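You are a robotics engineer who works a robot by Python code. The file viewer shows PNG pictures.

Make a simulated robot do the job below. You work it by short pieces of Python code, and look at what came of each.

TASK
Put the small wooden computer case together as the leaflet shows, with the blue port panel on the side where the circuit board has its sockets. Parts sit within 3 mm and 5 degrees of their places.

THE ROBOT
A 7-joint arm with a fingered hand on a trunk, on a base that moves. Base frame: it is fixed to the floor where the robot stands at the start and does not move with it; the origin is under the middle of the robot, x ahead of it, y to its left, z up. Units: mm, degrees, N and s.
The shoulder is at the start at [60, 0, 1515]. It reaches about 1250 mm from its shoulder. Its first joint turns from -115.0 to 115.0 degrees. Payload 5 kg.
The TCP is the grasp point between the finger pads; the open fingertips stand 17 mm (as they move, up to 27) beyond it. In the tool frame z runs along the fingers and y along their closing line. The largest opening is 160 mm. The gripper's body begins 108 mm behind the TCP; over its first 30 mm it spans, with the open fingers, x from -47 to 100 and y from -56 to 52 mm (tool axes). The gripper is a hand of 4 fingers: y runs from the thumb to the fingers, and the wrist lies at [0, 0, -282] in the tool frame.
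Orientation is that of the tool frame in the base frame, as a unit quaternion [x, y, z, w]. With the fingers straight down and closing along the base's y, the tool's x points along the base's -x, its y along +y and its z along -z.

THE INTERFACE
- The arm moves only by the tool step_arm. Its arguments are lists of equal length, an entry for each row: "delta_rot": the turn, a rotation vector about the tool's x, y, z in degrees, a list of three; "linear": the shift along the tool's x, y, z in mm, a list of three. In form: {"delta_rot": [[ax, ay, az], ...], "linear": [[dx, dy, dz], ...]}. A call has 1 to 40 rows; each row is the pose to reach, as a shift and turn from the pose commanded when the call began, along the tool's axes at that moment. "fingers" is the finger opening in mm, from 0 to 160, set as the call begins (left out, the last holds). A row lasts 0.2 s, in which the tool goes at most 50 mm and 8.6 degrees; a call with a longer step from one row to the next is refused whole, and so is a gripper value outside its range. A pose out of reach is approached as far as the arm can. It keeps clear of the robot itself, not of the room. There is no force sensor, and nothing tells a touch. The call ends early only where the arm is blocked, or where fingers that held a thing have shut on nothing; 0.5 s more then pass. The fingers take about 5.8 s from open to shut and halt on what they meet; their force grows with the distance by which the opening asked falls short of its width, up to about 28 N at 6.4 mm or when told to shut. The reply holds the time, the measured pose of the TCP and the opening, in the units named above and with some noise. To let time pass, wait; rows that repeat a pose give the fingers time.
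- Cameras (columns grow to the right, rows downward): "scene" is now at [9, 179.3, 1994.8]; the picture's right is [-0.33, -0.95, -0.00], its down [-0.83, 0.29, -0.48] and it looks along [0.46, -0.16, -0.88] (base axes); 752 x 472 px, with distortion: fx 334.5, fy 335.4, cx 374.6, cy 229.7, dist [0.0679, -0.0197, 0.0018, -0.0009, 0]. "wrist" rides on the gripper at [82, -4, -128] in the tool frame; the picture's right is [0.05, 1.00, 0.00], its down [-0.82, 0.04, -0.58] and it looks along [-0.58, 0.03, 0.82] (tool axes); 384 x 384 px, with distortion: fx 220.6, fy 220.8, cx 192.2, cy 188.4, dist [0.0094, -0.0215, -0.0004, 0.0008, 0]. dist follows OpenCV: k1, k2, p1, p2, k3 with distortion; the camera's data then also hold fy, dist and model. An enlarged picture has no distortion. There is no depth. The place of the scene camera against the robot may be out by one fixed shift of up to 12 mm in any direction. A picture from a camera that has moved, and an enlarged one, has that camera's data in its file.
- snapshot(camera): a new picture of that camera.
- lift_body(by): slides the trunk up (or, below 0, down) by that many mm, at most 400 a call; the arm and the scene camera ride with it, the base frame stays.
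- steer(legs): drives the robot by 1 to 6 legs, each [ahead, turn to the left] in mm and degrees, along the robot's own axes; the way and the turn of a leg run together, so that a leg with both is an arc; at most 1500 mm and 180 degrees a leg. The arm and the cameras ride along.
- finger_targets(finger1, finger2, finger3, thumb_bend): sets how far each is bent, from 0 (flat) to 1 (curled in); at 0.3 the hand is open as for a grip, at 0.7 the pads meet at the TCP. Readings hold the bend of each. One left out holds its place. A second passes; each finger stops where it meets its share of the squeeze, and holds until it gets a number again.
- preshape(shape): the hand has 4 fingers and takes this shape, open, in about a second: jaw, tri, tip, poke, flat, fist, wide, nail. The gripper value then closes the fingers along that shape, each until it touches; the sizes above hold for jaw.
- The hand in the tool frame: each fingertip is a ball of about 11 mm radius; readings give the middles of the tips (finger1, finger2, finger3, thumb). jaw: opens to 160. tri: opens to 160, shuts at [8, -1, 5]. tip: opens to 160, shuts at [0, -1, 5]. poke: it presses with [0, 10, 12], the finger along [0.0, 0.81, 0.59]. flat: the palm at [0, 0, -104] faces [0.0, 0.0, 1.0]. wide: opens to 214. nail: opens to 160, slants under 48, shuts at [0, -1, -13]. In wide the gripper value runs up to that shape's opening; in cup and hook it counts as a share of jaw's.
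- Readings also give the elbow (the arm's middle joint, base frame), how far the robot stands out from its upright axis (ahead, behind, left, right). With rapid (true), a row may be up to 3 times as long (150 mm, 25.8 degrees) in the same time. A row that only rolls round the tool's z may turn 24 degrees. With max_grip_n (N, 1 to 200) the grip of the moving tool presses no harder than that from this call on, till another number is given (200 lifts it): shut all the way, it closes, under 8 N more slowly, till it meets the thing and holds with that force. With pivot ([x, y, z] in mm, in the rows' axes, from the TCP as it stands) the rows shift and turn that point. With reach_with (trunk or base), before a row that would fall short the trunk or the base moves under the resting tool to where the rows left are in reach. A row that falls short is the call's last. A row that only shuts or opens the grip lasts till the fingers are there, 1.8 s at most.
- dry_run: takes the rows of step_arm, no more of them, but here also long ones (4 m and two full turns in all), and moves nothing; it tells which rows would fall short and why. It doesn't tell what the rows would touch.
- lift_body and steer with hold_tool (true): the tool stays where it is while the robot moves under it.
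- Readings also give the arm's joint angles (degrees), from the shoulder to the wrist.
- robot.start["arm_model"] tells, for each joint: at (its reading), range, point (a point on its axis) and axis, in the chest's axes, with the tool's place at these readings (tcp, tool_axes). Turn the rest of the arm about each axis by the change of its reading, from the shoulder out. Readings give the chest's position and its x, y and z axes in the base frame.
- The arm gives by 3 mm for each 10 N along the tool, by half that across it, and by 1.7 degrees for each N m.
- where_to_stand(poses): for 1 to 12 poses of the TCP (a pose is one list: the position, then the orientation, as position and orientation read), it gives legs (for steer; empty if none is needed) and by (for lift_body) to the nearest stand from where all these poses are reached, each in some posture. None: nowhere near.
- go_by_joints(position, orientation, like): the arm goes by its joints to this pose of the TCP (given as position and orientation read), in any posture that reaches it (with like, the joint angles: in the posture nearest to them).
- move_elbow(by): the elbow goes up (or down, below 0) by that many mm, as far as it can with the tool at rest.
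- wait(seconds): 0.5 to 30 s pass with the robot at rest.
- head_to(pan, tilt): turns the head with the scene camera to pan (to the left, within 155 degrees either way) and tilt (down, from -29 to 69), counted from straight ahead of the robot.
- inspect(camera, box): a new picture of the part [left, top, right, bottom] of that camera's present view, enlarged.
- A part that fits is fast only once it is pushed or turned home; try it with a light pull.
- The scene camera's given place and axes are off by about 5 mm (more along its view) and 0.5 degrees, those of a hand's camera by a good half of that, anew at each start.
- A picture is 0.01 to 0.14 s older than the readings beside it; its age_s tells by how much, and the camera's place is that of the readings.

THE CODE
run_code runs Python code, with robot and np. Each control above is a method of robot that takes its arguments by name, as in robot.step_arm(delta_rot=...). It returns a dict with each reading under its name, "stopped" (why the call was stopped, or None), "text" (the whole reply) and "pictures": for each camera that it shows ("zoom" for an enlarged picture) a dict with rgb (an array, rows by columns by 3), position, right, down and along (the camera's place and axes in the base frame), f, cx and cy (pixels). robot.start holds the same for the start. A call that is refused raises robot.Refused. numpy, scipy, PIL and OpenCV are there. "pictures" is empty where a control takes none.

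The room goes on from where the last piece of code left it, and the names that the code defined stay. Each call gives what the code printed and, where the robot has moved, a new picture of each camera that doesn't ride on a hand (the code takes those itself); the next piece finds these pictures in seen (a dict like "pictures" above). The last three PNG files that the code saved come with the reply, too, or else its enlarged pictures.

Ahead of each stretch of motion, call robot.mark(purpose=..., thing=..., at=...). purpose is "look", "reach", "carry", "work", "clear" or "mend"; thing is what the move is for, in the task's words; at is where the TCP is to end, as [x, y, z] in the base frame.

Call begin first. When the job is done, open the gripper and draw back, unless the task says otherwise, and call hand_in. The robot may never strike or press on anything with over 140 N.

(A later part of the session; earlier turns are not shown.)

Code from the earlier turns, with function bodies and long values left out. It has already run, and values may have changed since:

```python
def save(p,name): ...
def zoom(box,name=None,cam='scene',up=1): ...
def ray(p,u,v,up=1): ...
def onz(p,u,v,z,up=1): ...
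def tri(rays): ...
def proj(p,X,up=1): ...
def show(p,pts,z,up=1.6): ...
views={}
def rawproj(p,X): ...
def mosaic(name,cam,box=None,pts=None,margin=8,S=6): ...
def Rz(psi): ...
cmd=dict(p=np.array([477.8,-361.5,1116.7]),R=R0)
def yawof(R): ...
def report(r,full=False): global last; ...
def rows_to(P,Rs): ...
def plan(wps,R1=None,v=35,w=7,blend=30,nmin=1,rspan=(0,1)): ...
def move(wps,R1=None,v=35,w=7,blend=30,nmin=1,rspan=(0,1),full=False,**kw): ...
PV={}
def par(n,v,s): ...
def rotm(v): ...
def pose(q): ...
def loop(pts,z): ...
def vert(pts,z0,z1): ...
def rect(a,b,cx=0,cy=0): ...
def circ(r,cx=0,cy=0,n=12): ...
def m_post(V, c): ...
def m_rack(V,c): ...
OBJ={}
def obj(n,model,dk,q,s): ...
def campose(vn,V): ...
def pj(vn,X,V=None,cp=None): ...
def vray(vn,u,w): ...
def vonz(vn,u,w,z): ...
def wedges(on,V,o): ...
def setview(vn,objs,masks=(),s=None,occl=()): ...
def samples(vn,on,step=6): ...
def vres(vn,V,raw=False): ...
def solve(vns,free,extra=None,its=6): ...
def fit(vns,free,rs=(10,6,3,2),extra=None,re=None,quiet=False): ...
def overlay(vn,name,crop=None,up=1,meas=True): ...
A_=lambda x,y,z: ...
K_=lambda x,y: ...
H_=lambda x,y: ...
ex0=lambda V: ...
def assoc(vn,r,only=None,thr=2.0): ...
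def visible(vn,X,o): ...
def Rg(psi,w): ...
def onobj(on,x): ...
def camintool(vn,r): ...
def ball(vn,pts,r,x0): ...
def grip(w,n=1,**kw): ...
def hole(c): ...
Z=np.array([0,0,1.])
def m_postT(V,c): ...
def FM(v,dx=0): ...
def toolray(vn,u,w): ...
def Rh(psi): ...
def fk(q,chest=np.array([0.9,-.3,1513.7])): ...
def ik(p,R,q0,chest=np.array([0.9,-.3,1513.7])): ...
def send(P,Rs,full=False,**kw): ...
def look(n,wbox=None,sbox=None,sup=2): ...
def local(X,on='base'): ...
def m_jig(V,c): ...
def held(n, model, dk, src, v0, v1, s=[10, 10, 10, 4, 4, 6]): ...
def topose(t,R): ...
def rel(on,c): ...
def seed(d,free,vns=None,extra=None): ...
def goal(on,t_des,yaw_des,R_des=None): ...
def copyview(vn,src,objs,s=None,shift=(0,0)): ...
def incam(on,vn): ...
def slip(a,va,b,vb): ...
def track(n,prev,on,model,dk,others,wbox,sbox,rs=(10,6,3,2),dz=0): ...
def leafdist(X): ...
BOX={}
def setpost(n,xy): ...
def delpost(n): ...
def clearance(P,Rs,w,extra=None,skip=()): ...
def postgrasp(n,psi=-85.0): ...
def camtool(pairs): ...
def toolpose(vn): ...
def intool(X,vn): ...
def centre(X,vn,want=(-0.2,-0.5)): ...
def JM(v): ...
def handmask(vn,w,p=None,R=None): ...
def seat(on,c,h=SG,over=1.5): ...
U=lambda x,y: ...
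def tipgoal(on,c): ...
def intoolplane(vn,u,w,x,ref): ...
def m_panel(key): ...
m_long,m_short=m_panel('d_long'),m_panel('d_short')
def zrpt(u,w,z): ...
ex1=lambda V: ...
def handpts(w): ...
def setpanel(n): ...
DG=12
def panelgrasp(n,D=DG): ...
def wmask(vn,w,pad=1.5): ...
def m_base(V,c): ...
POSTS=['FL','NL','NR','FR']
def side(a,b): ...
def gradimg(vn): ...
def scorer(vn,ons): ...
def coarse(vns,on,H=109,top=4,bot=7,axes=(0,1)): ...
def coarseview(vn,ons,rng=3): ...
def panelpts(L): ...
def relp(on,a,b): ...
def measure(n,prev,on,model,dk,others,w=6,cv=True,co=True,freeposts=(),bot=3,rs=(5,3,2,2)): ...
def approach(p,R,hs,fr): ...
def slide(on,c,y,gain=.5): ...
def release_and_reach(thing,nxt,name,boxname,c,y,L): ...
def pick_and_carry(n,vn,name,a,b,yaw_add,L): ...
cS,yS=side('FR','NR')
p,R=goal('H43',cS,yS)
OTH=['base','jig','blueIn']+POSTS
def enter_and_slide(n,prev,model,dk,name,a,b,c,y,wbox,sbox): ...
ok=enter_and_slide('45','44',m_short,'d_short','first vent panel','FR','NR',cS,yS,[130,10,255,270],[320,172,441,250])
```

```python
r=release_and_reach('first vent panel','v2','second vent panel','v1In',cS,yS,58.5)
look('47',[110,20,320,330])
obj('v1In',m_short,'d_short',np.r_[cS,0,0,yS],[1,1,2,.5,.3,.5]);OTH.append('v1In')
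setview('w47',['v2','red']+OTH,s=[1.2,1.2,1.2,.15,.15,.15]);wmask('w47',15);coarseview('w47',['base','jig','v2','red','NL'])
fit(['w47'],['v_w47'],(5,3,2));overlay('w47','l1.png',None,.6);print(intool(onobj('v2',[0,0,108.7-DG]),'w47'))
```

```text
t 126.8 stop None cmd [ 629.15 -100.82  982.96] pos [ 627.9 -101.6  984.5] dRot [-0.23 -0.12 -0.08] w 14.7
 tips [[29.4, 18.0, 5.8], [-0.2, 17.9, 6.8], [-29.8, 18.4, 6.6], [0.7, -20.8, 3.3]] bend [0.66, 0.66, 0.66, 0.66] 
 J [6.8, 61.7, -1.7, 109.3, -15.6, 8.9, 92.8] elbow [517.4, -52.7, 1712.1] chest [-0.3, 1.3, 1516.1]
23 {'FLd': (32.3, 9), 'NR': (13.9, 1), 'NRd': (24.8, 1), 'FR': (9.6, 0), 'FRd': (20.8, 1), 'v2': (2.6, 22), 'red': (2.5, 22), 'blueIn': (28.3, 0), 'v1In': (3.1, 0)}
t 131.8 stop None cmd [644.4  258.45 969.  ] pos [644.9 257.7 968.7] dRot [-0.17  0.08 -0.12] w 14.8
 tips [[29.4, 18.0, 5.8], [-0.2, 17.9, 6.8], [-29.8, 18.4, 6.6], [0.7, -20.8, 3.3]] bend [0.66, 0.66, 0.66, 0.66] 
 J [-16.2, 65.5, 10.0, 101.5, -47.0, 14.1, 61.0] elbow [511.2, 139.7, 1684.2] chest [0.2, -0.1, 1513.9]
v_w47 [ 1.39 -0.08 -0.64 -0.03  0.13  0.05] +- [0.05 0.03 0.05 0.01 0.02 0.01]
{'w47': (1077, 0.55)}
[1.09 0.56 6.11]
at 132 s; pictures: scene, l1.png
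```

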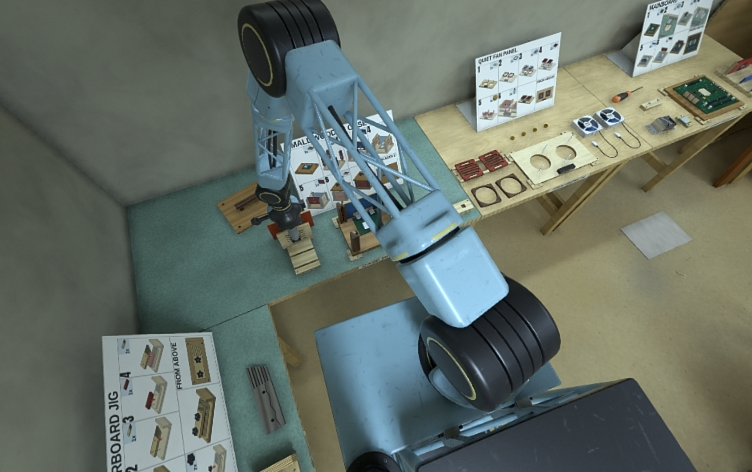

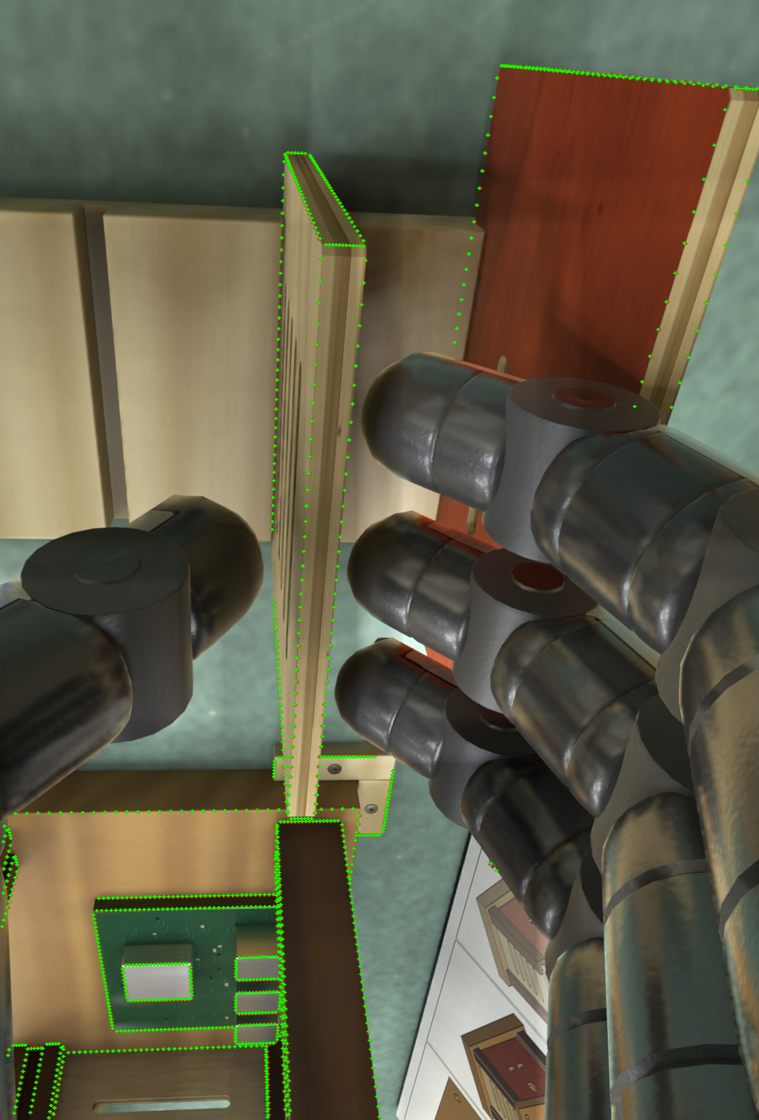

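```python
r=pick_and_carry('v2','w47','second vent panel','FL','NL',0,58.5)
look('48',[120,0,310,270],[315,172,436,258])
measure('48','47','G',m_short,'d_short',OTH,freeposts=POSTS+['base','blueIn','v1In']);relp('H48','FL','NL')
overlay('w48','l1.png',None,.8);overlay('s48','l2.png',(0,0,560,500),2)
```

```text
t 134.2 stop None cmd [645.26 258.53 968.89] pos [645.5 257.8 968.8] dRot [-0.17  0.08 -0.12] w 0.9
 tips [[30.2, 10.1, 5.9], [0.1, 10.1, 6.5], [-29.7, 10.9, 6.6], [0.7, -13.9, 4.4]] bend [0.7, 0.7, 0.7, 0.69] 
 J [-16.3, 65.5, 10.0, 101.4, -46.9, 14.1, 61.0] elbow [511.2, 139.7, 1684.2] chest [0.2, 0.1, 1513.9]
[612.89  69.97 984.65] [-175.09   -0.46   -4.62]
25 {'table': (6.7, 0), 'FL': (22.5, 24), 'FLd': (10.1, 24), 'NL': (22.4, 24), 'NLd': (10.6, 24), 'red': (4.3, 0), 'blueIn': (24.2, 24)}
t 139.6 stop None cmd [ 612.89   69.97 1116.65] pos [ 613.5   69.3 1117.8] dRot [-0.07  0.14  0.  ] w 1.7
 tips [[30.2, 10.9, 5.9], [0.4, 11.4, 7.4], [-29.7, 10.9, 6.6], [0.7, -13.9, 4.4]] bend [0.7, 0.7, 0.7, 0.69] 
 J [-10.4, 46.2, -1.0, 117.7, -13.6, 17.1, 107.8] elbow [446.0, 69.0, 1832.5] chest [0.2, -0.4, 1514.0]
{'w48': (1040, 0.49)}
coarse 0 top -0.75 bottom -0.2
H48 [ 613.01   70.03 1015.3    -0.43    0.31  -84.75] +- [0.1  0.08 0.11 0.04 0.05 0.03]
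v_w48 [ 0.14  0.25 -0.29  0.11  0.11  0.  ] +- [0.21 0.17 0.1  0.03 0.03 0.01]
v_s48 [ 0.26  0.14 -0.02  0.    0.    0.01] +- [0.46 0.45 0.44 0.02 0.02 0.02]
FL [677.22  74.81 882.7    0.09  -0.04 -85.02] +- [0.06 0.07 0.09 0.04 0.04 0.1 ]
NL [547.24  63.49 882.78   0.01   0.02   4.61] +- [0.07 0.07 0.09 0.04 0.04 0.19]
NR [ 562.22 -106.02  882.61    0.06    0.02   95.25] +- [0.13 0.1  0.1  0.04 0.05 0.37]
FR [692.06 -94.97 882.63  -0.02   0.02 184.16] +- [0.06 0.08 0.09 0.04 0.04 0.22]
base [619.63 -15.65 882.5   -0.01  -0.     4.91] +- [0.04 0.05 0.05 0.01 0.01 0.04]
blueIn [684.86  -9.71 883.1    0.11   0.14   5.  ] +- [0.08 0.4  0.23 0.19 0.06 0.04]
v1In [ 626.57 -100.28  882.1     0.03   -0.04  -85.17] +- [0.73 0.47 1.05 0.15 0.28 0.21]
{'w48': (1230, 0.31), 's48': (873, 0.19)}
slip in hand [-0.38  0.05 -0.18] [-0.32  0.2   0.21]
H48 corner FL [ -1.25   0.87 132.45] corner NL [ -0.56   0.88 133.15] top mid [ -1.68   1.53 241.79] post gap 130.35
at 140 s; pictures: scene, l1.png, l2.png
```

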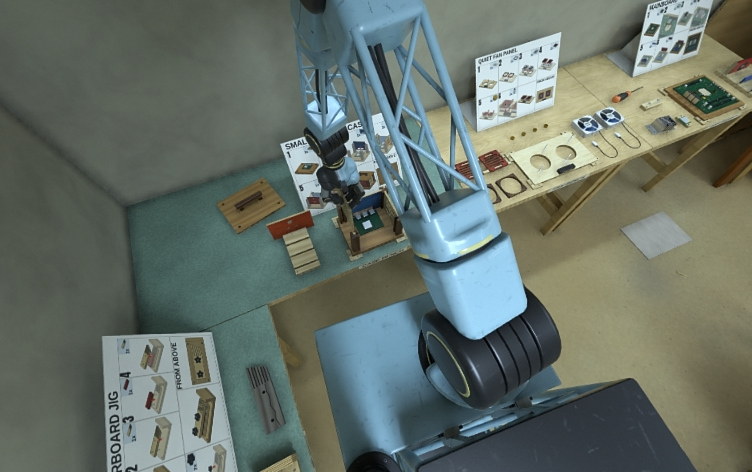

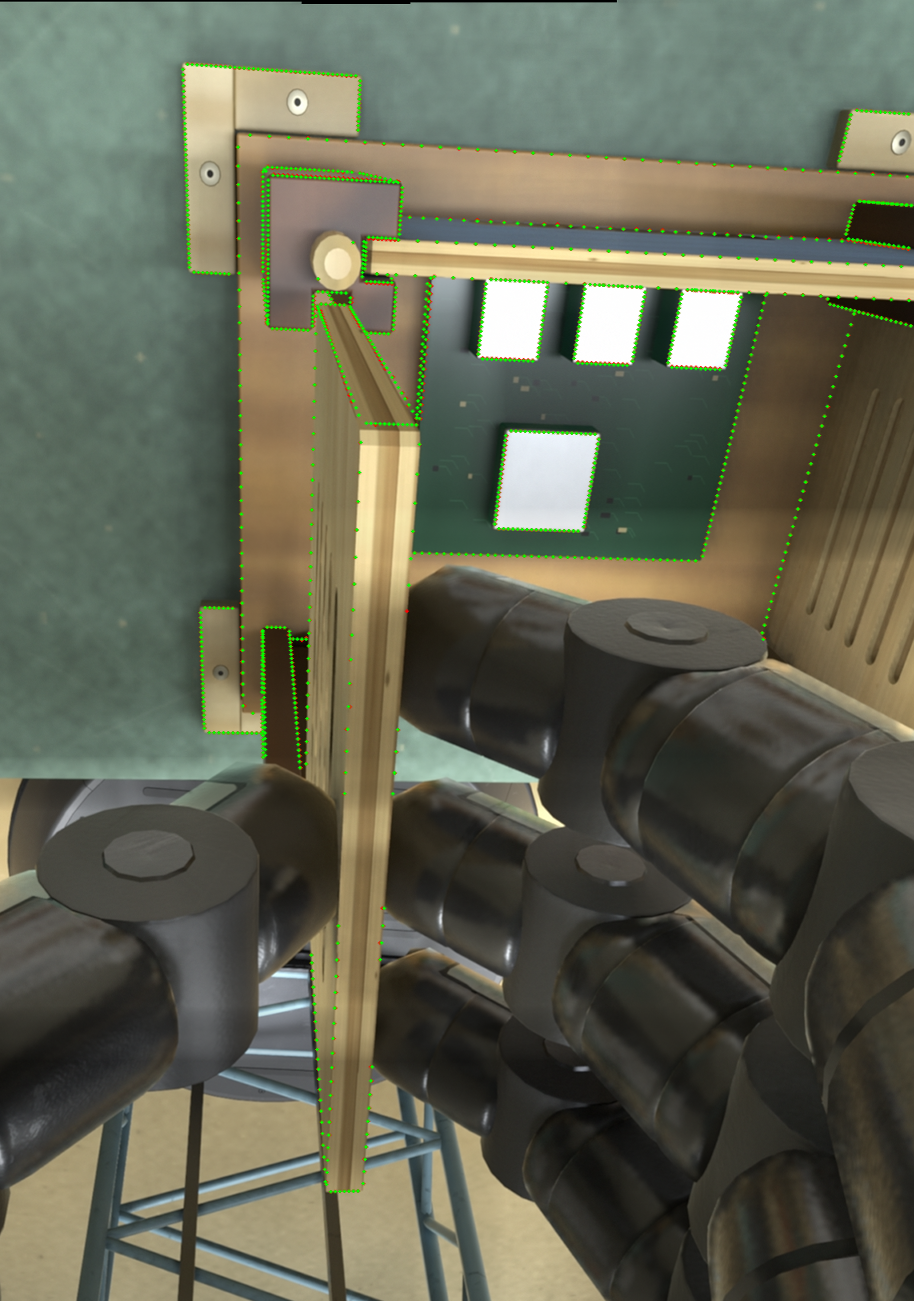

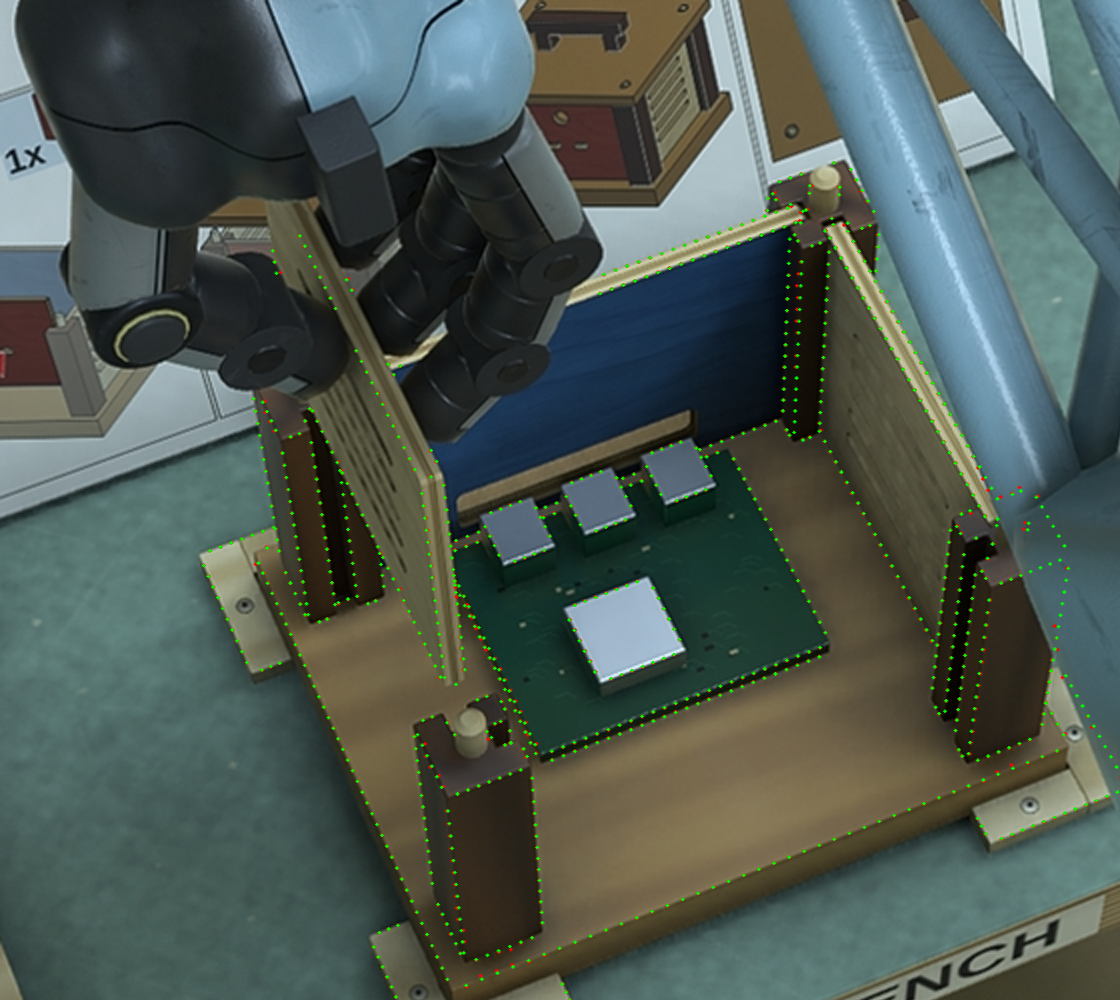

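```python
coarse(['w48'],'H48',top=1.25,bot=.7,axes=(1,));fit(['w48','s48'],['H48','v_w48','v_s48'],(4,3,2));relp('H48','FL','NL')
cL,yL=side('FL','NL');p,R=goal('H48',cL,yL)
r=approach(p,R,(131,126,121,116,113),(.5,.9))
look('49',[130,10,255,270],[315,172,436,250])
measure('49','48','H48',m_short,'d_short',OTH,co=False);relp('H49','FL','NL')
overlay('w49','l1.png',(200,80,600,580),1.6);overlay('s49','l2.png',(60,100,320,460),2.5)
```

```text
coarse 1 top -0.5 bottom 0.0
H48 [ 613.05   70.   1015.15   -0.42   -0.02  -84.76] +- [0.04 0.05 0.1  0.03 0.02 0.03]
v_w48 [ 0.15  0.26 -0.28  0.1   0.11  0.  ] +- [0.06 0.07 0.08 0.01 0.01 0.01]
v_s48 [ 0.21  0.06 -0.09  0.01 -0.    0.02] +- [0.41 0.38 0.37 0.02 0.02 0.02]
{'w48': (1262, 0.3), 's48': (874, 0.19)}
H48 corner FL [ -1.2    0.91 132.64] corner NL [ -0.53   0.91 132.67] top mid [ -1.66   0.93 241.65] post gap 130.35
t 140.9 stop None cmd [ 612.11   68.39 1096.99] pos [ 613.    69.2 1096.5] dRot [-0.14  0.12 -0.2 ] w 1.7
{'w49': (789, 0.42)}
H49 [612.58  69.3  995.88   0.02  -0.12 -85.26] +- [0.05 0.06 0.11 0.04 0.03 0.03]
v_w49 [-0.37 -0.4   0.51  0.07  0.17  0.01] +- [0.06 0.07 0.1  0.01 0.01 0.01]
v_s49 [ 0.33 -0.25 -0.08  0.01  0.01  0.02] +- [0.42 0.39 0.39 0.02 0.02 0.02]
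{'w49': (975, 0.4), 's49': (784, 0.19)}
slip in hand [-0.    0.02  0.03] [0.   0.01 0.  ]
H49 corner FL [ -0.04   0.38 113.5 ] corner NL [ -0.39   0.38 113.26] top mid [ -0.2    0.15 222.38] post gap 130.35
at 141 s; pictures: scene, l1.png, l2.png
```

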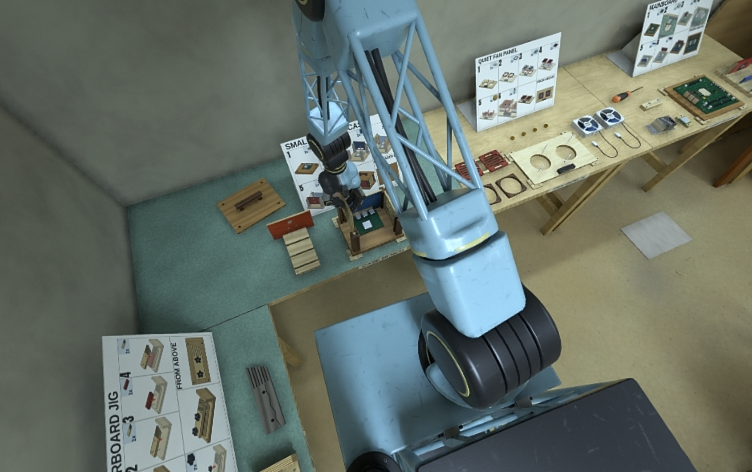

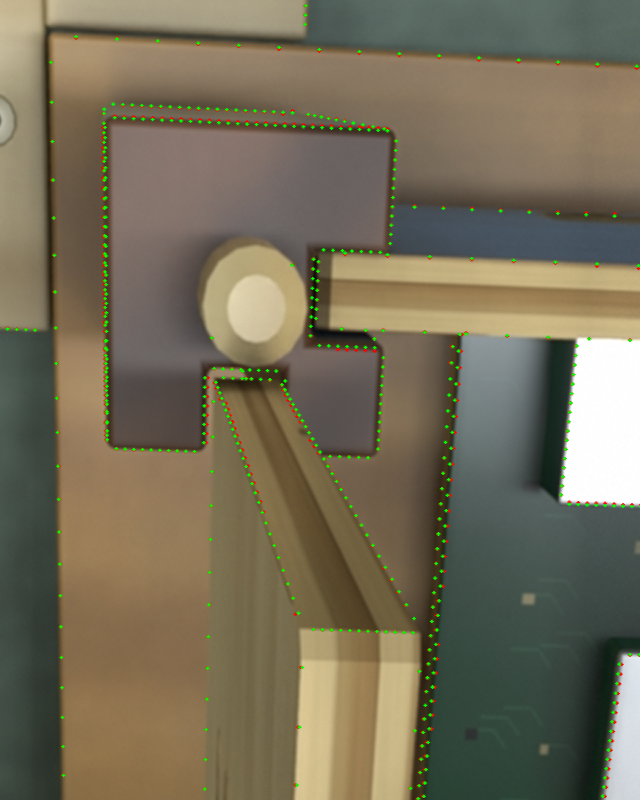

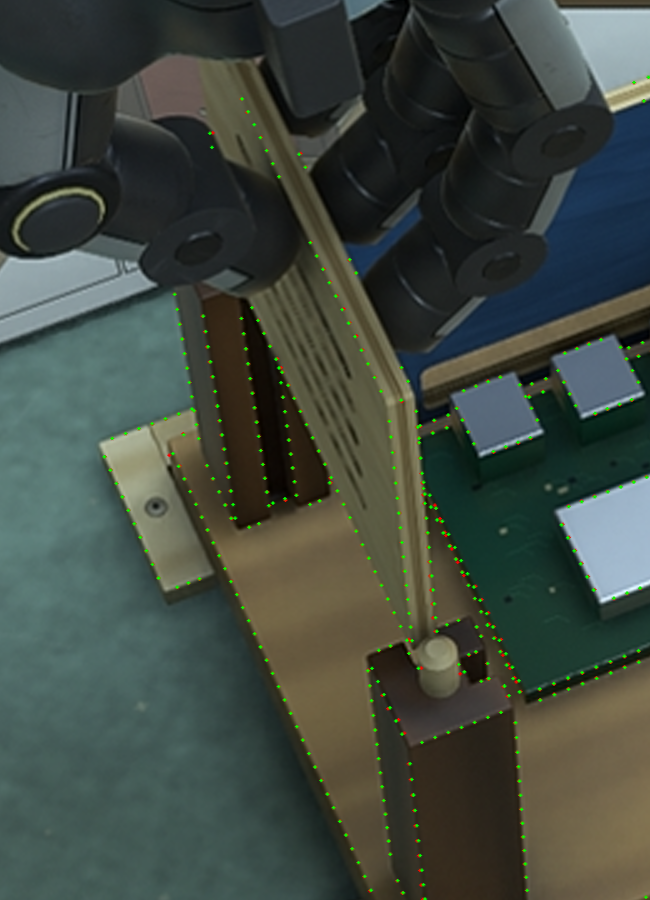

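```python
ok=enter_and_slide('50','49',m_short,'d_short','second vent panel','FL','NL',cL,yL,[130,10,255,270],[315,172,436,250])
if ok:
    look('51',[130,0,255,270],[315,180,436,258]);measure('51','50','H50',m_short,'d_short',OTH,co=False);relp('H51','FL','NL')
    overlay('w51','l1.png',(100,0,700,1620),.7);overlay('s51','l2.png',(40,0,560,460),2)
```

```text
t 142.3 stop None cmd [ 611.77   68.24 1086.62] pos [ 611.9   69.4 1086.3] dRot [-0.14  0.01 -0.19] w 1.7
{'w50': (760, 0.33)}
H50 [611.77  69.38 983.55  -0.11  -0.18 -85.26] +- [0.04 0.05 0.11 0.03 0.02 0.03]
v_w50 [-0.99 -0.58 -0.4   0.15  0.04 -0.17] +- [0.06 0.06 0.09 0.01 0.01 0.01]
v_s50 [ 0.18 -0.49  0.04  0.01  0.    0.01] +- [0.43 0.4  0.41 0.02 0.02 0.02]
{'w50': (943, 0.35), 's50': (735, 0.19)}
slip in hand [-0.02 -0.26 -0.02] [-0.16  0.01  0.02]
H50 corner FL [ -0.19  -0.41 101.21] corner NL [ -0.53  -0.41 100.88] top mid [ -0.6   -0.73 210.04] post gap 130.35
t 144.7 stop None cmd [612.16  68.02 984.37] pos [611.6  68.6 985.2] dRot [-0.2   0.03 -0.31] w 1.8
entered True
{'w51': (734, 0.47)}
H51 [614.59  69.45 882.35   0.18  -1.58 -85.05] +- [0.97 0.13 0.66 0.04 0.42 0.04]
v_w51 [-1.69 -0.24  0.45  0.13  0.04 -0.09] +- [0.02 0.03 0.03 0.01 0.01 0.01]
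v_s51 [ 0.2  -0.23 -0.01  0.01  0.01 -0.  ] +- [0.47 0.48 0.49 0.02 0.02 0.02]
{'w51': (848, 0.41), 's51': (510, 0.25)}
slip in hand [ 3.01  0.5  -0.09] [ 0.29 -1.43  0.23]
H51 corner FL [-0.23  2.37  1.47] corner NL [-0.14  2.42 -1.78] top mid [ -0.1   -0.64 108.8 ] post gap 130.35
at 145 s; pictures: scene, l1.png, l2.png
```

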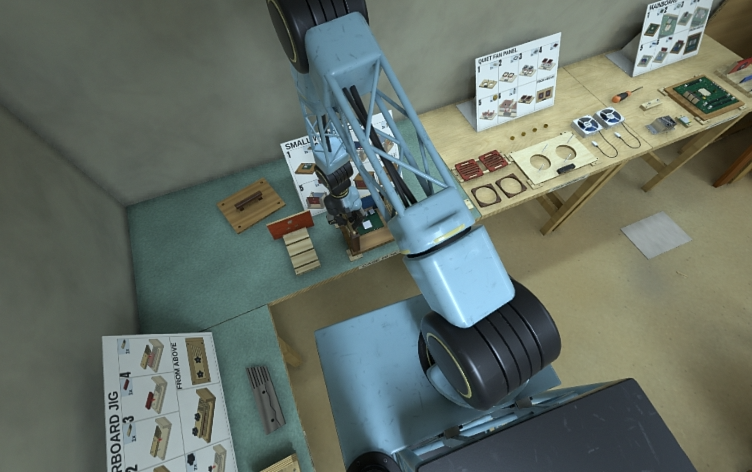

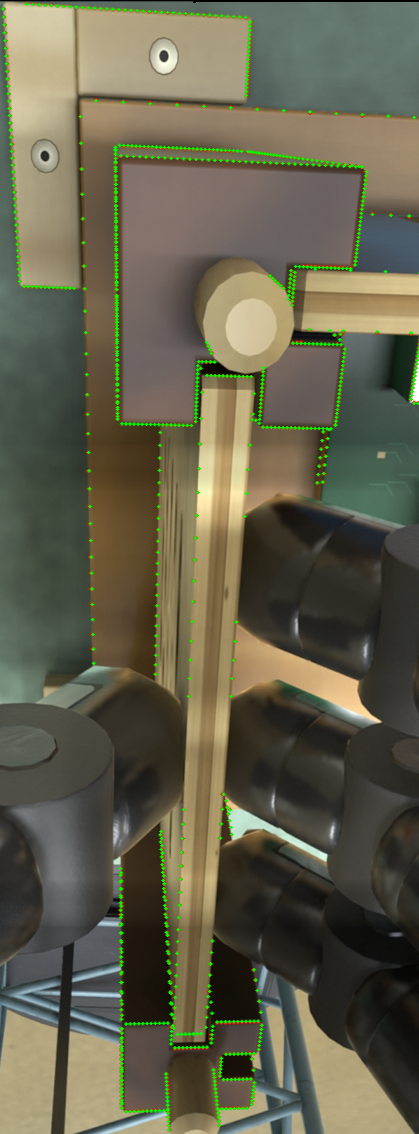

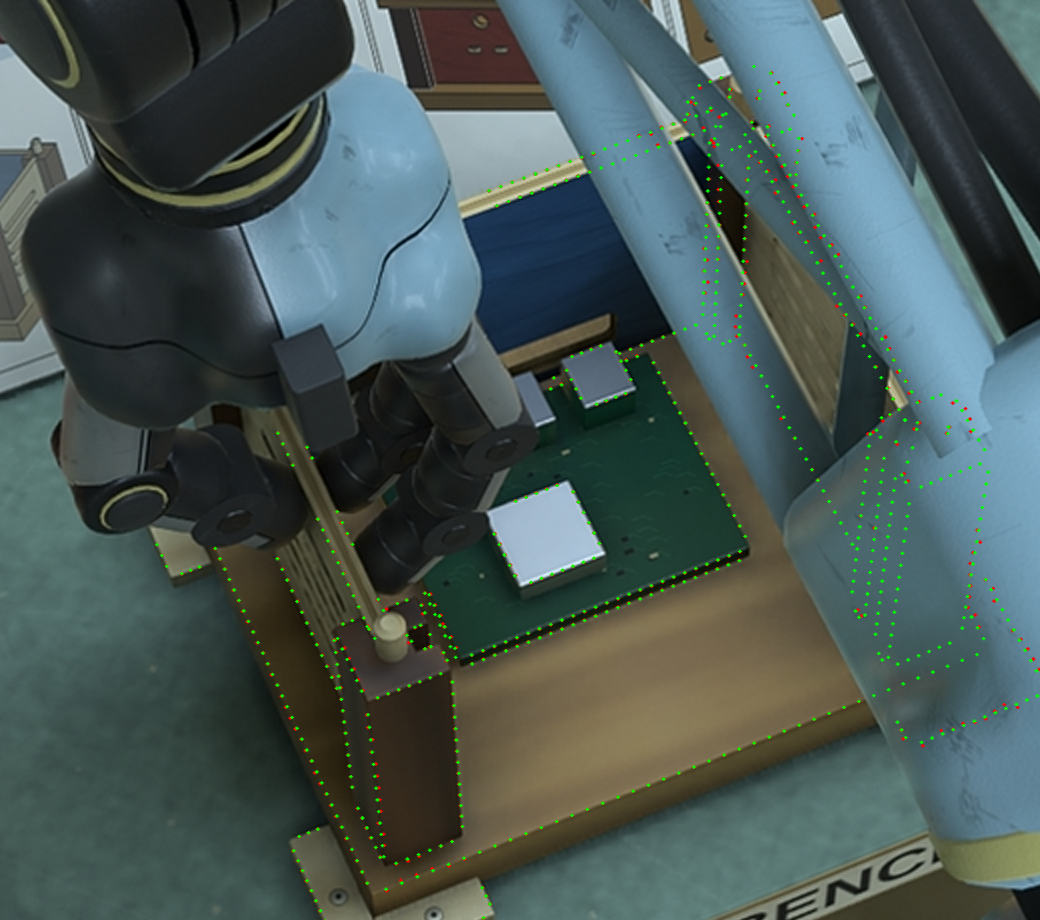

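```python
r=release_and_reach('second vent panel','red','red front panel','v2In',cL,yL,58.5)
look('52',[90,20,280,330])
obj('v2In',m_short,'d_short',np.r_[cL,0,0,yL],[1,1,2,.5,.3,.5]);OTH.append('v2In')
setview('w52',['red']+OTH,s=[1.2,1.2,1.2,.15,.15,.15]);wmask('w52',15);coarseview('w52',['base','jig','red','FL'])
fit(['w52'],['v_w52'],(5,3,2));overlay('w52','l1.png',None,.6);print(intool(onobj('red',[0,0,108.7-DG]),'w52'))
```

```text
t 146.1 stop None cmd [612.16  68.02 984.37] pos [611.5  68.8 985.3] dRot [-0.19 -0.08 -0.31] w 13.5
 tips [[29.9, 17.7, 6.0], [0.1, 17.9, 7.7], [-29.8, 17.9, 6.7], [0.2, -20.6, 4.5]] bend [0.66, 0.66, 0.66, 0.67] 
 J [-12.0, 61.2, -3.2, 111.8, -11.2, 7.5, 107.1] elbow [509.2, 93.6, 1715.5] chest [0.2, 0.0, 1514.0]
23 {'FL': (12.3, 1), 'FLd': (23.3, 1), 'NL': (11.5, 0), 'NLd': (22.6, 1), 'red': (2.5, 20), 'blueIn': (21.3, 0), 'v2In': (2.5, 0)}
t 151.0 stop None cmd [694.21 262.74 969.02] pos [696.3 264.5 969.2] dRot [-0.01  0.08  0.04] w 13.4
 tips [[29.9, 17.7, 6.0], [0.1, 17.9, 7.7], [-29.8, 17.9, 6.7], [0.2, -20.6, 4.5]] bend [0.66, 0.66, 0.66, 0.67] 
 J [-10.8, 68.7, 16.4, 93.4, -48.1, 21.6, 56.9] elbow [526.8, 102.4, 1659.4] chest [-0.1, -0.8, 1515.8]
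v_w52 [ 1.43 -0.7  -0.23 -0.04  0.02  0.03] +- [0.06 0.03 0.08 0.01 0.02 0.01]
{'w52': (536, 0.3)}
[-2.05 -0.73  6.95]
at 151 s; pictures: scene, l1.png
```

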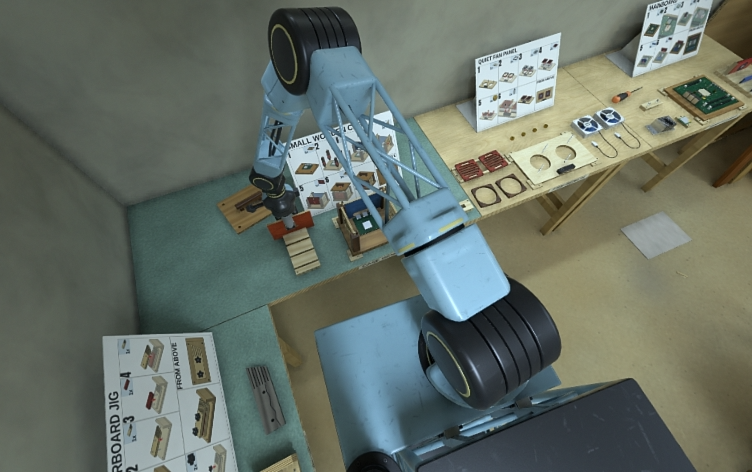

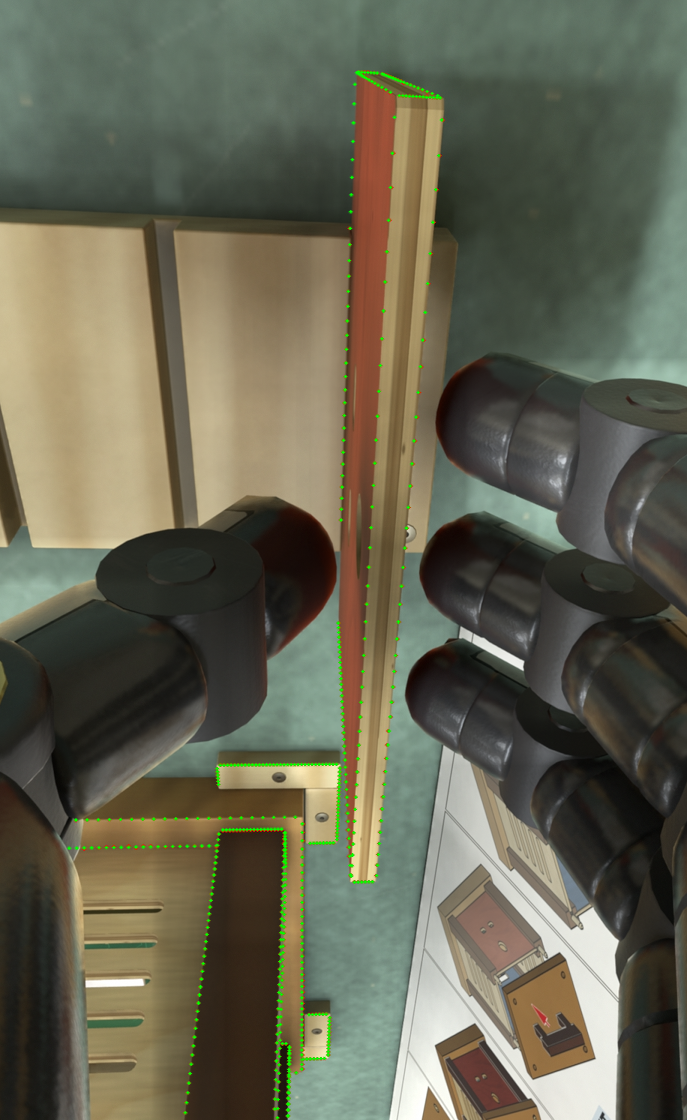

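```python
r=pick_and_carry('red','w52','red front panel','NL','NR',0,78.5)
look('53',[120,0,310,270],[320,180,441,266])
measure('53','52','G',m_long,'d_long',OTH,freeposts=POSTS+['base','blueIn','v1In','v2In']);relp('H53','NL','NR')
coarse(['w53'],'H53',top=1.25,bot=.7,axes=(1,));fit(['w53','s53'],['H53','v_w53','v_s53'],(4,3,2));relp('H53','NL','NR')
overlay('w53','l1.png',None,.8);overlay('s53','l2.png',(0,0,560,510),2)
```

```text
t 152.6 stop None cmd [693.78 262.7  968.07] pos [695.5 264.1 968.6] dRot [0.08 0.   0.04] w 0.0
 tips [[28.9, 10.2, 6.9], [-0.5, 10.5, 6.6], [-29.7, 11.3, 6.3], [0.4, -14.3, 3.1]] bend [0.7, 0.7, 0.7, 0.7] 
 J [-10.8, 68.7, 16.2, 93.5, -48.2, 21.4, 57.0] elbow [526.8, 102.4, 1659.4] chest [-0.1, -0.8, 1515.8]
[552.72 -20.78 983.79] [-84.93  -4.67   0.43]
23 {'leaflet': (30.7, 0), 'table': (5.9, 0), 'FLd': (27.3, 13), 'NL': (21.7, 22), 'NLd': (8.7, 22), 'NR': (21.6, 22), 'NRd': (9.4, 22), 'v1In': (23.6, 22), 'v2In': (23.3, 22)}
Traceback (most recent call last):
  File "code76", line 2, in <module>
    r=pick_and_carry('red','w52','red front panel','NL','NR',0,78.5)
  File "code68", line 13, in pick_and_carry
    assert 'every row is in reach' in dd and min(v[0] for v in cl.values())>2 and 0.3<r['gripper_width']<6.5
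           ^^^^^^^^^^^^^^^^^^^^^^^^^^^^^^^^^^^^^^^^^^^^^^^^^^^^^^^^^^^^^^^^^^^^^^^^^^^^^^^^^^^^^^^^^^^^^^^^^
AssertionError
at 153 s; pictures: scene
```

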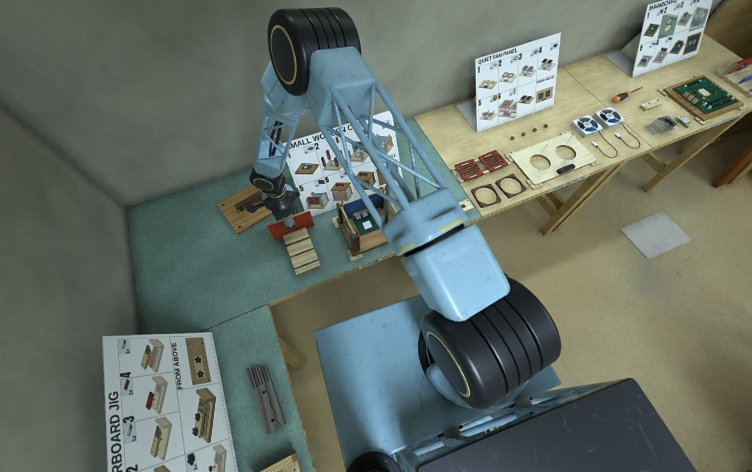

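```python
look('53',[130,20,255,330])
setview('w53',['H53']+OTH,s=[1.2,1.2,1.2,.15,.15,.15]);wmask('w53',6);PV['v_w53'][:]=PV['v_w52']
obj('H53',m_long,'d_long',PV['red'],[3,3,3,2,3,3]);coarse(['w53'],'H53',top=3,bot=1,axes=(0,))
fit(['w53'],['v_w53','H53'],(5,3,2));print(PV['red']);overlay('w53','l1.png',(0,0,749,1550),.7)
```

```text
coarse 0 top -0.25 bottom 0.75
v_w53 [ 0.95 -0.77 -0.35 -0.02  0.05  0.02] +- [0.13 0.23 0.45 0.04 0.03 0.02]
H53 [696.21 261.57 866.04  -0.31  -0.45   5.28] +- [0.1  0.34 0.4  0.05 0.05 0.03]
{'w53': (481, 0.24)}
[695.95 262.2  866.75  -0.04   0.17   4.99]
at 153 s; pictures: l1.png
```

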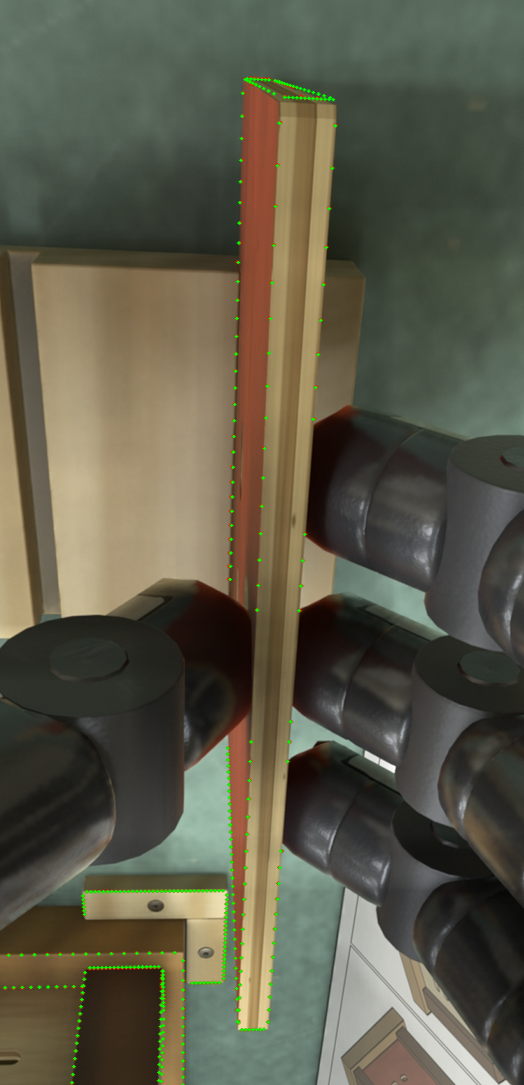

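```python
cN,yN=side('NL','NR');tgt,R1=goal('G2',cN,yN);p=cmd['p'].copy();R=cmd['R']
c0=dict(cmd);cmd['p']=p+Z*7
P,Rs=plan([np.r_[p[:2],tgt[2]+152],tgt+Z*152,tgt+Z*132],R1,v=26,w=7,blend=30,rspan=(.3,.92));cmd.update(c0)
robot.mark(purpose='carry',thing='red front panel',at=tgt.tolist())
r=send([p+Z*2,p+Z*7]+P,[R]*2+Rs,full=True)
look('54',[120,0,310,270],[320,180,441,266])
measure('54','52','G',m_long,'d_long',OTH,freeposts=POSTS+['base','blueIn','v1In','v2In']);relp('H54','NL','NR')
coarse(['w54'],'H54',top=1.25,bot=.7,axes=(1,));fit(['w54','s54'],['H54','v_w54','v_s54'],(4,3,2));relp('H54','NL','NR')
overlay('w54','l1.png',None,.8);overlay('s54','l2.png',(0,0,560,510),2)
```

```text
t 157.5 stop None cmd [ 552.72  -20.78 1115.79] pos [ 553.9  -20.9 1116.1] dRot [ 0.    0.38 -0.1 ] w 0.0
 tips [[28.9, 10.2, 6.9], [-0.5, 10.5, 6.6], [-29.7, 11.3, 6.3], [0.4, -14.3, 3.1]] bend [0.7, 0.7, 0.7, 0.7] 
 J [9.3, 43.4, 7.2, 129.8, -56.6, 4.9, 47.1] elbow [429.6, -55.6, 1848.8] chest [-0.2, -0.8, 1515.9]
{'w54': (1050, 0.42)}
coarse 0 top 0.25 bottom -1.95
H54 [ 550.77  -23.25 1016.34   -0.43    1.35    5.48] +- [0.09 0.08 0.1  0.03 0.04 0.03]
v_w54 [-0.12 -0.72  1.63  0.03 -0.01 -0.09] +- [0.17 0.18 0.09 0.03 0.03 0.02]
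v_s54 [-0.01  0.22  0.04 -0.01 -0.    0.  ] +- [0.45 0.47 0.41 0.02 0.02 0.02]
FL [677.31  74.85 882.68   0.05  -0.01 -84.74] +- [0.06 0.07 0.1  0.04 0.03 0.19]
NL [547.35  63.76 882.78   0.04   0.01   5.44] +- [0.07 0.08 0.09 0.04 0.04 0.11]
NR [ 562.09 -105.87  882.65    0.03    0.03   95.47] +- [0.07 0.09 0.09 0.04 0.04 0.23]
FR [691.79 -94.95 882.57   0.    -0.   185.32] +- [0.2  0.2  0.1  0.05 0.05 0.5 ]
base [619.66 -15.65 882.5   -0.01  -0.     4.95] +- [0.05 0.05 0.05 0.01 0.01 0.03]
blueIn [684.95 -10.83 882.9    0.19   0.1    5.04] +- [0.39 0.56 0.91 0.24 0.1  0.15]
v1In [ 626.93 -100.03  882.05   -0.     -0.    -85.2 ] +- [1.   0.56 1.74 0.5  0.3  0.48]
v2In [611.88  69.86 882.53   0.33   0.04 -85.23] +- [0.49 0.08 0.58 0.05 0.24 0.04]
{'w54': (1287, 0.36), 's54': (748, 0.2)}
slip in hand [-2.62 -0.13  0.14] [-0.39  1.14  0.55]
H54 corner NL [ -4.85  -1.78 133.43] corner NR [ -3.48  -1.78 134.25] top mid [ -1.54  -1.18 242.81] post gap 170.26
coarse 1 top 0.0 bottom 0.0
H54 [ 550.77  -23.25 1016.34   -0.43    1.35    5.48] +- [0.05 0.04 0.07 0.02 0.03 0.02]
v_w54 [-0.12 -0.74  1.63  0.03 -0.01 -0.09] +- [0.07 0.06 0.06 0.01 0.01 0.01]
v_s54 [-0.02  0.21  0.04 -0.01 -0.    0.  ] +- [0.39 0.4  0.34 0.02 0.02 0.02]
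{'w54': (1239, 0.36), 's54': (748, 0.2)}
H54 corner NL [ -4.85  -1.79 133.44] corner NR [ -3.48  -1.78 134.25] top mid [ -1.54  -1.19 242.81] post gap 170.26
at 158 s; pictures: scene, l1.png, l2.png
```

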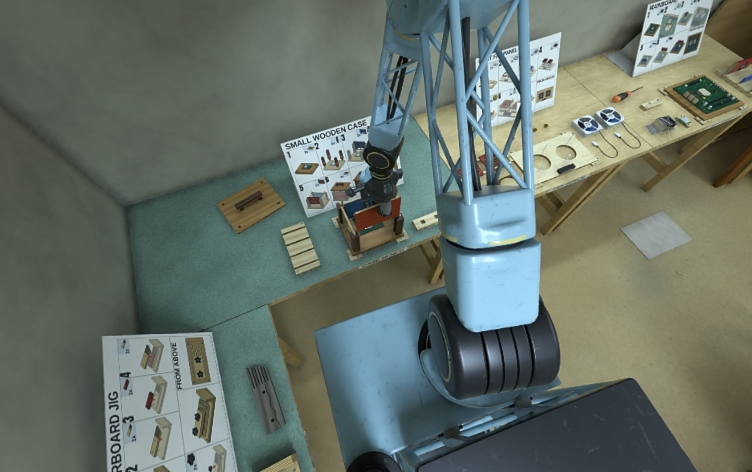

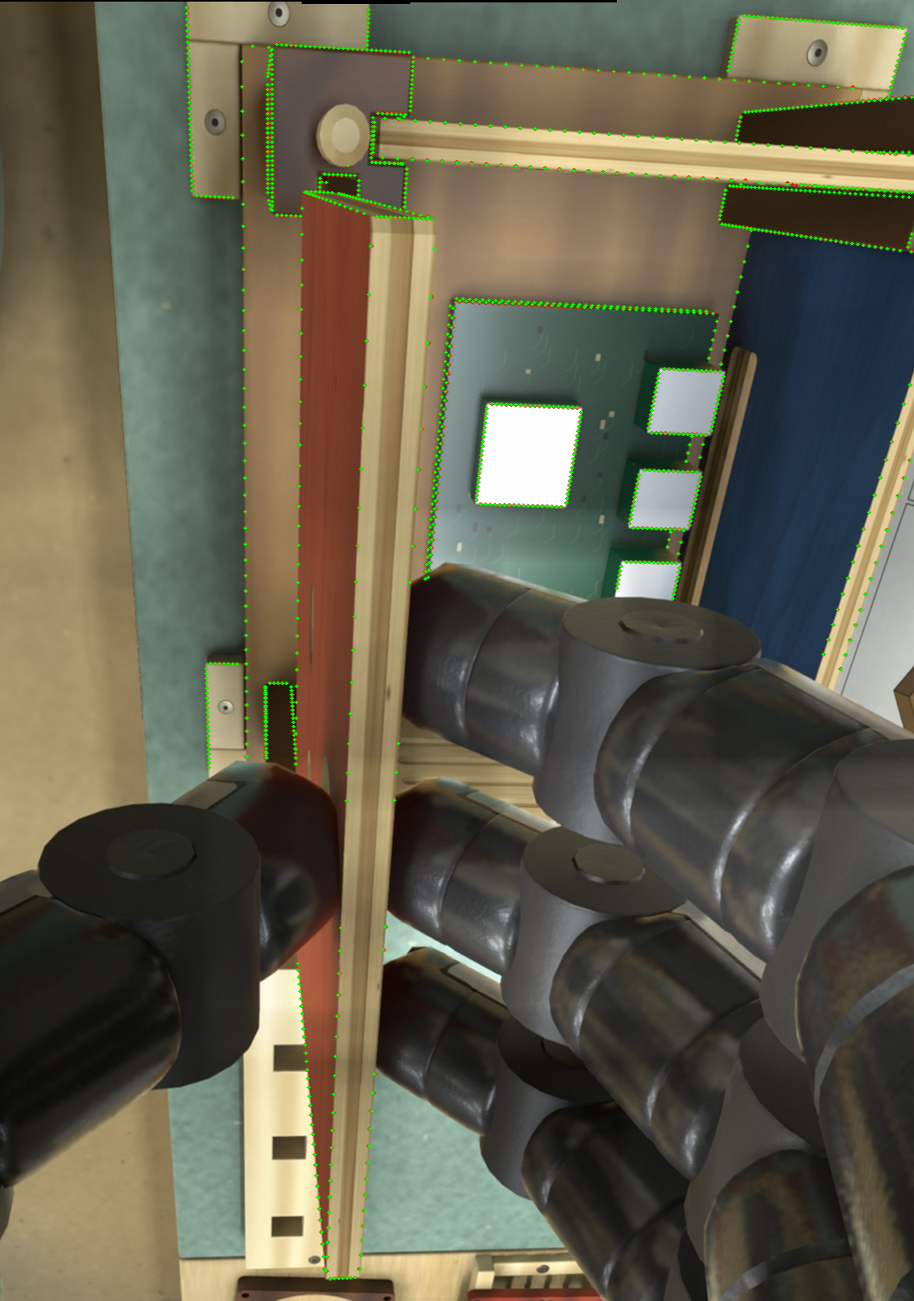

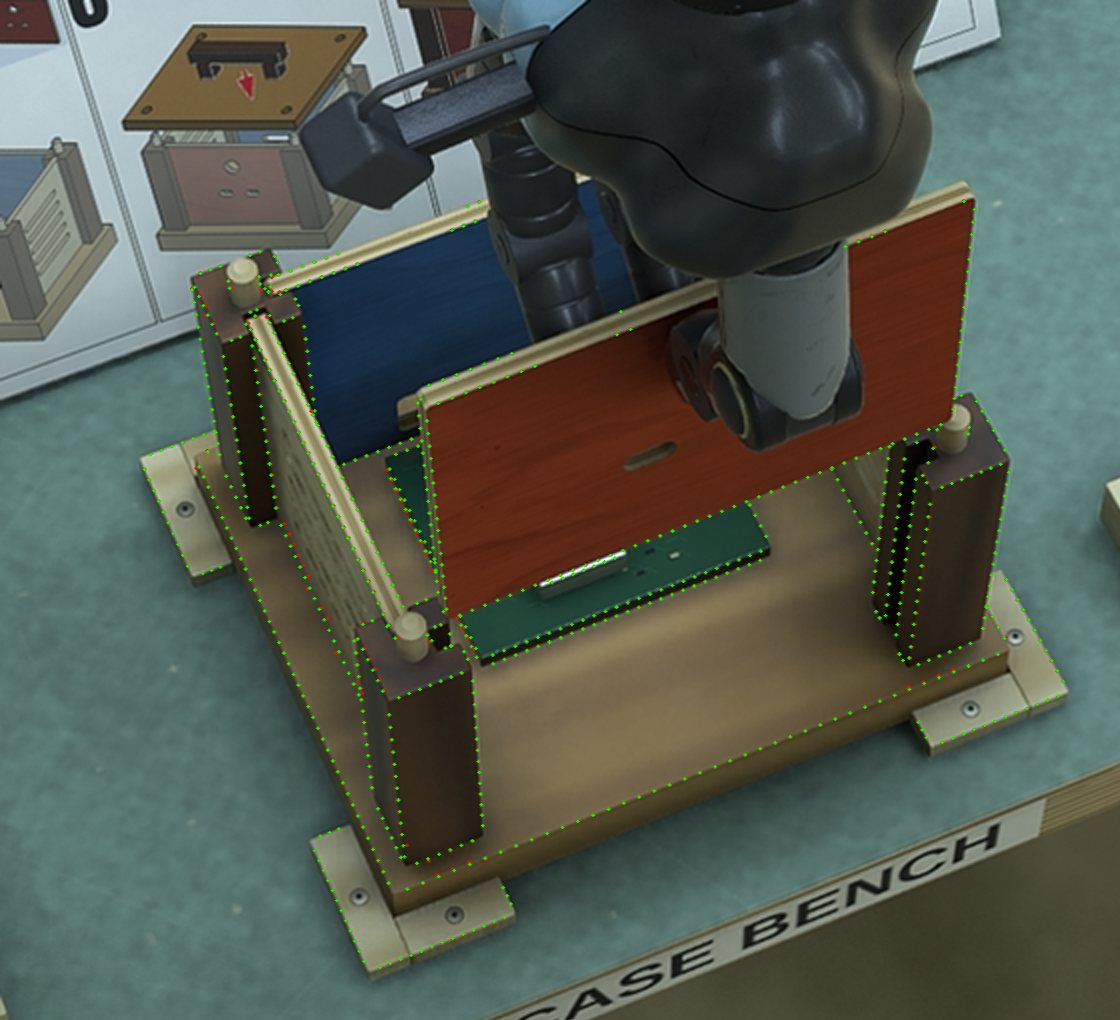

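```python
cN,yN=side('NL','NR');p,R=goal('H54',cN,yN)
r=approach(p,R,(132,128,122,116.5,113),(.55,.95));print(r['joint angles'])
look('55',[130,0,255,270],[320,184,441,262])
measure('55','54','H54',m_long,'d_long',OTH,co=False);relp('H55','NL','NR')
overlay('w55','l1.png',(200,0,600,500),1.6);overlay('s55','l2.png',(140,80,560,470),2.2)
```

```text
t 159.0 stop None cmd [ 554.35  -19.32 1094.98] pos [ 554.2  -19.  1096.2] dRot [-0.41  0.03  0.08] w 0.0
[0.4, 45.7, -2.4, 130.0, -55.6, -2.8, 49.2]
{'w55': (616, 0.6)}
H55 [553.8  -20.96 994.09  -0.46  -0.11   4.98] +- [0.05 0.04 0.1  0.03 0.03 0.03]
v_w55 [ 0.27  0.71  0.62  0.03  0.04 -0.05] +- [0.08 0.08 0.1  0.02 0.02 0.01]
v_s55 [-0.23  0.69 -0.06 -0.01 -0.01  0.02] +- [0.4  0.42 0.36 0.02 0.02 0.02]
{'w55': (803, 0.52), 's55': (697, 0.24)}
slip in hand [-0.12 -0.04 -0.01] [-0.03  0.08 -0.01]
H55 corner NL [ -0.95   0.24 110.95] corner NR [ -0.94   0.25 112.23] top mid [ -1.08   1.13 220.59] post gap 170.26
at 159 s; pictures: scene, l1.png, l2.png
```

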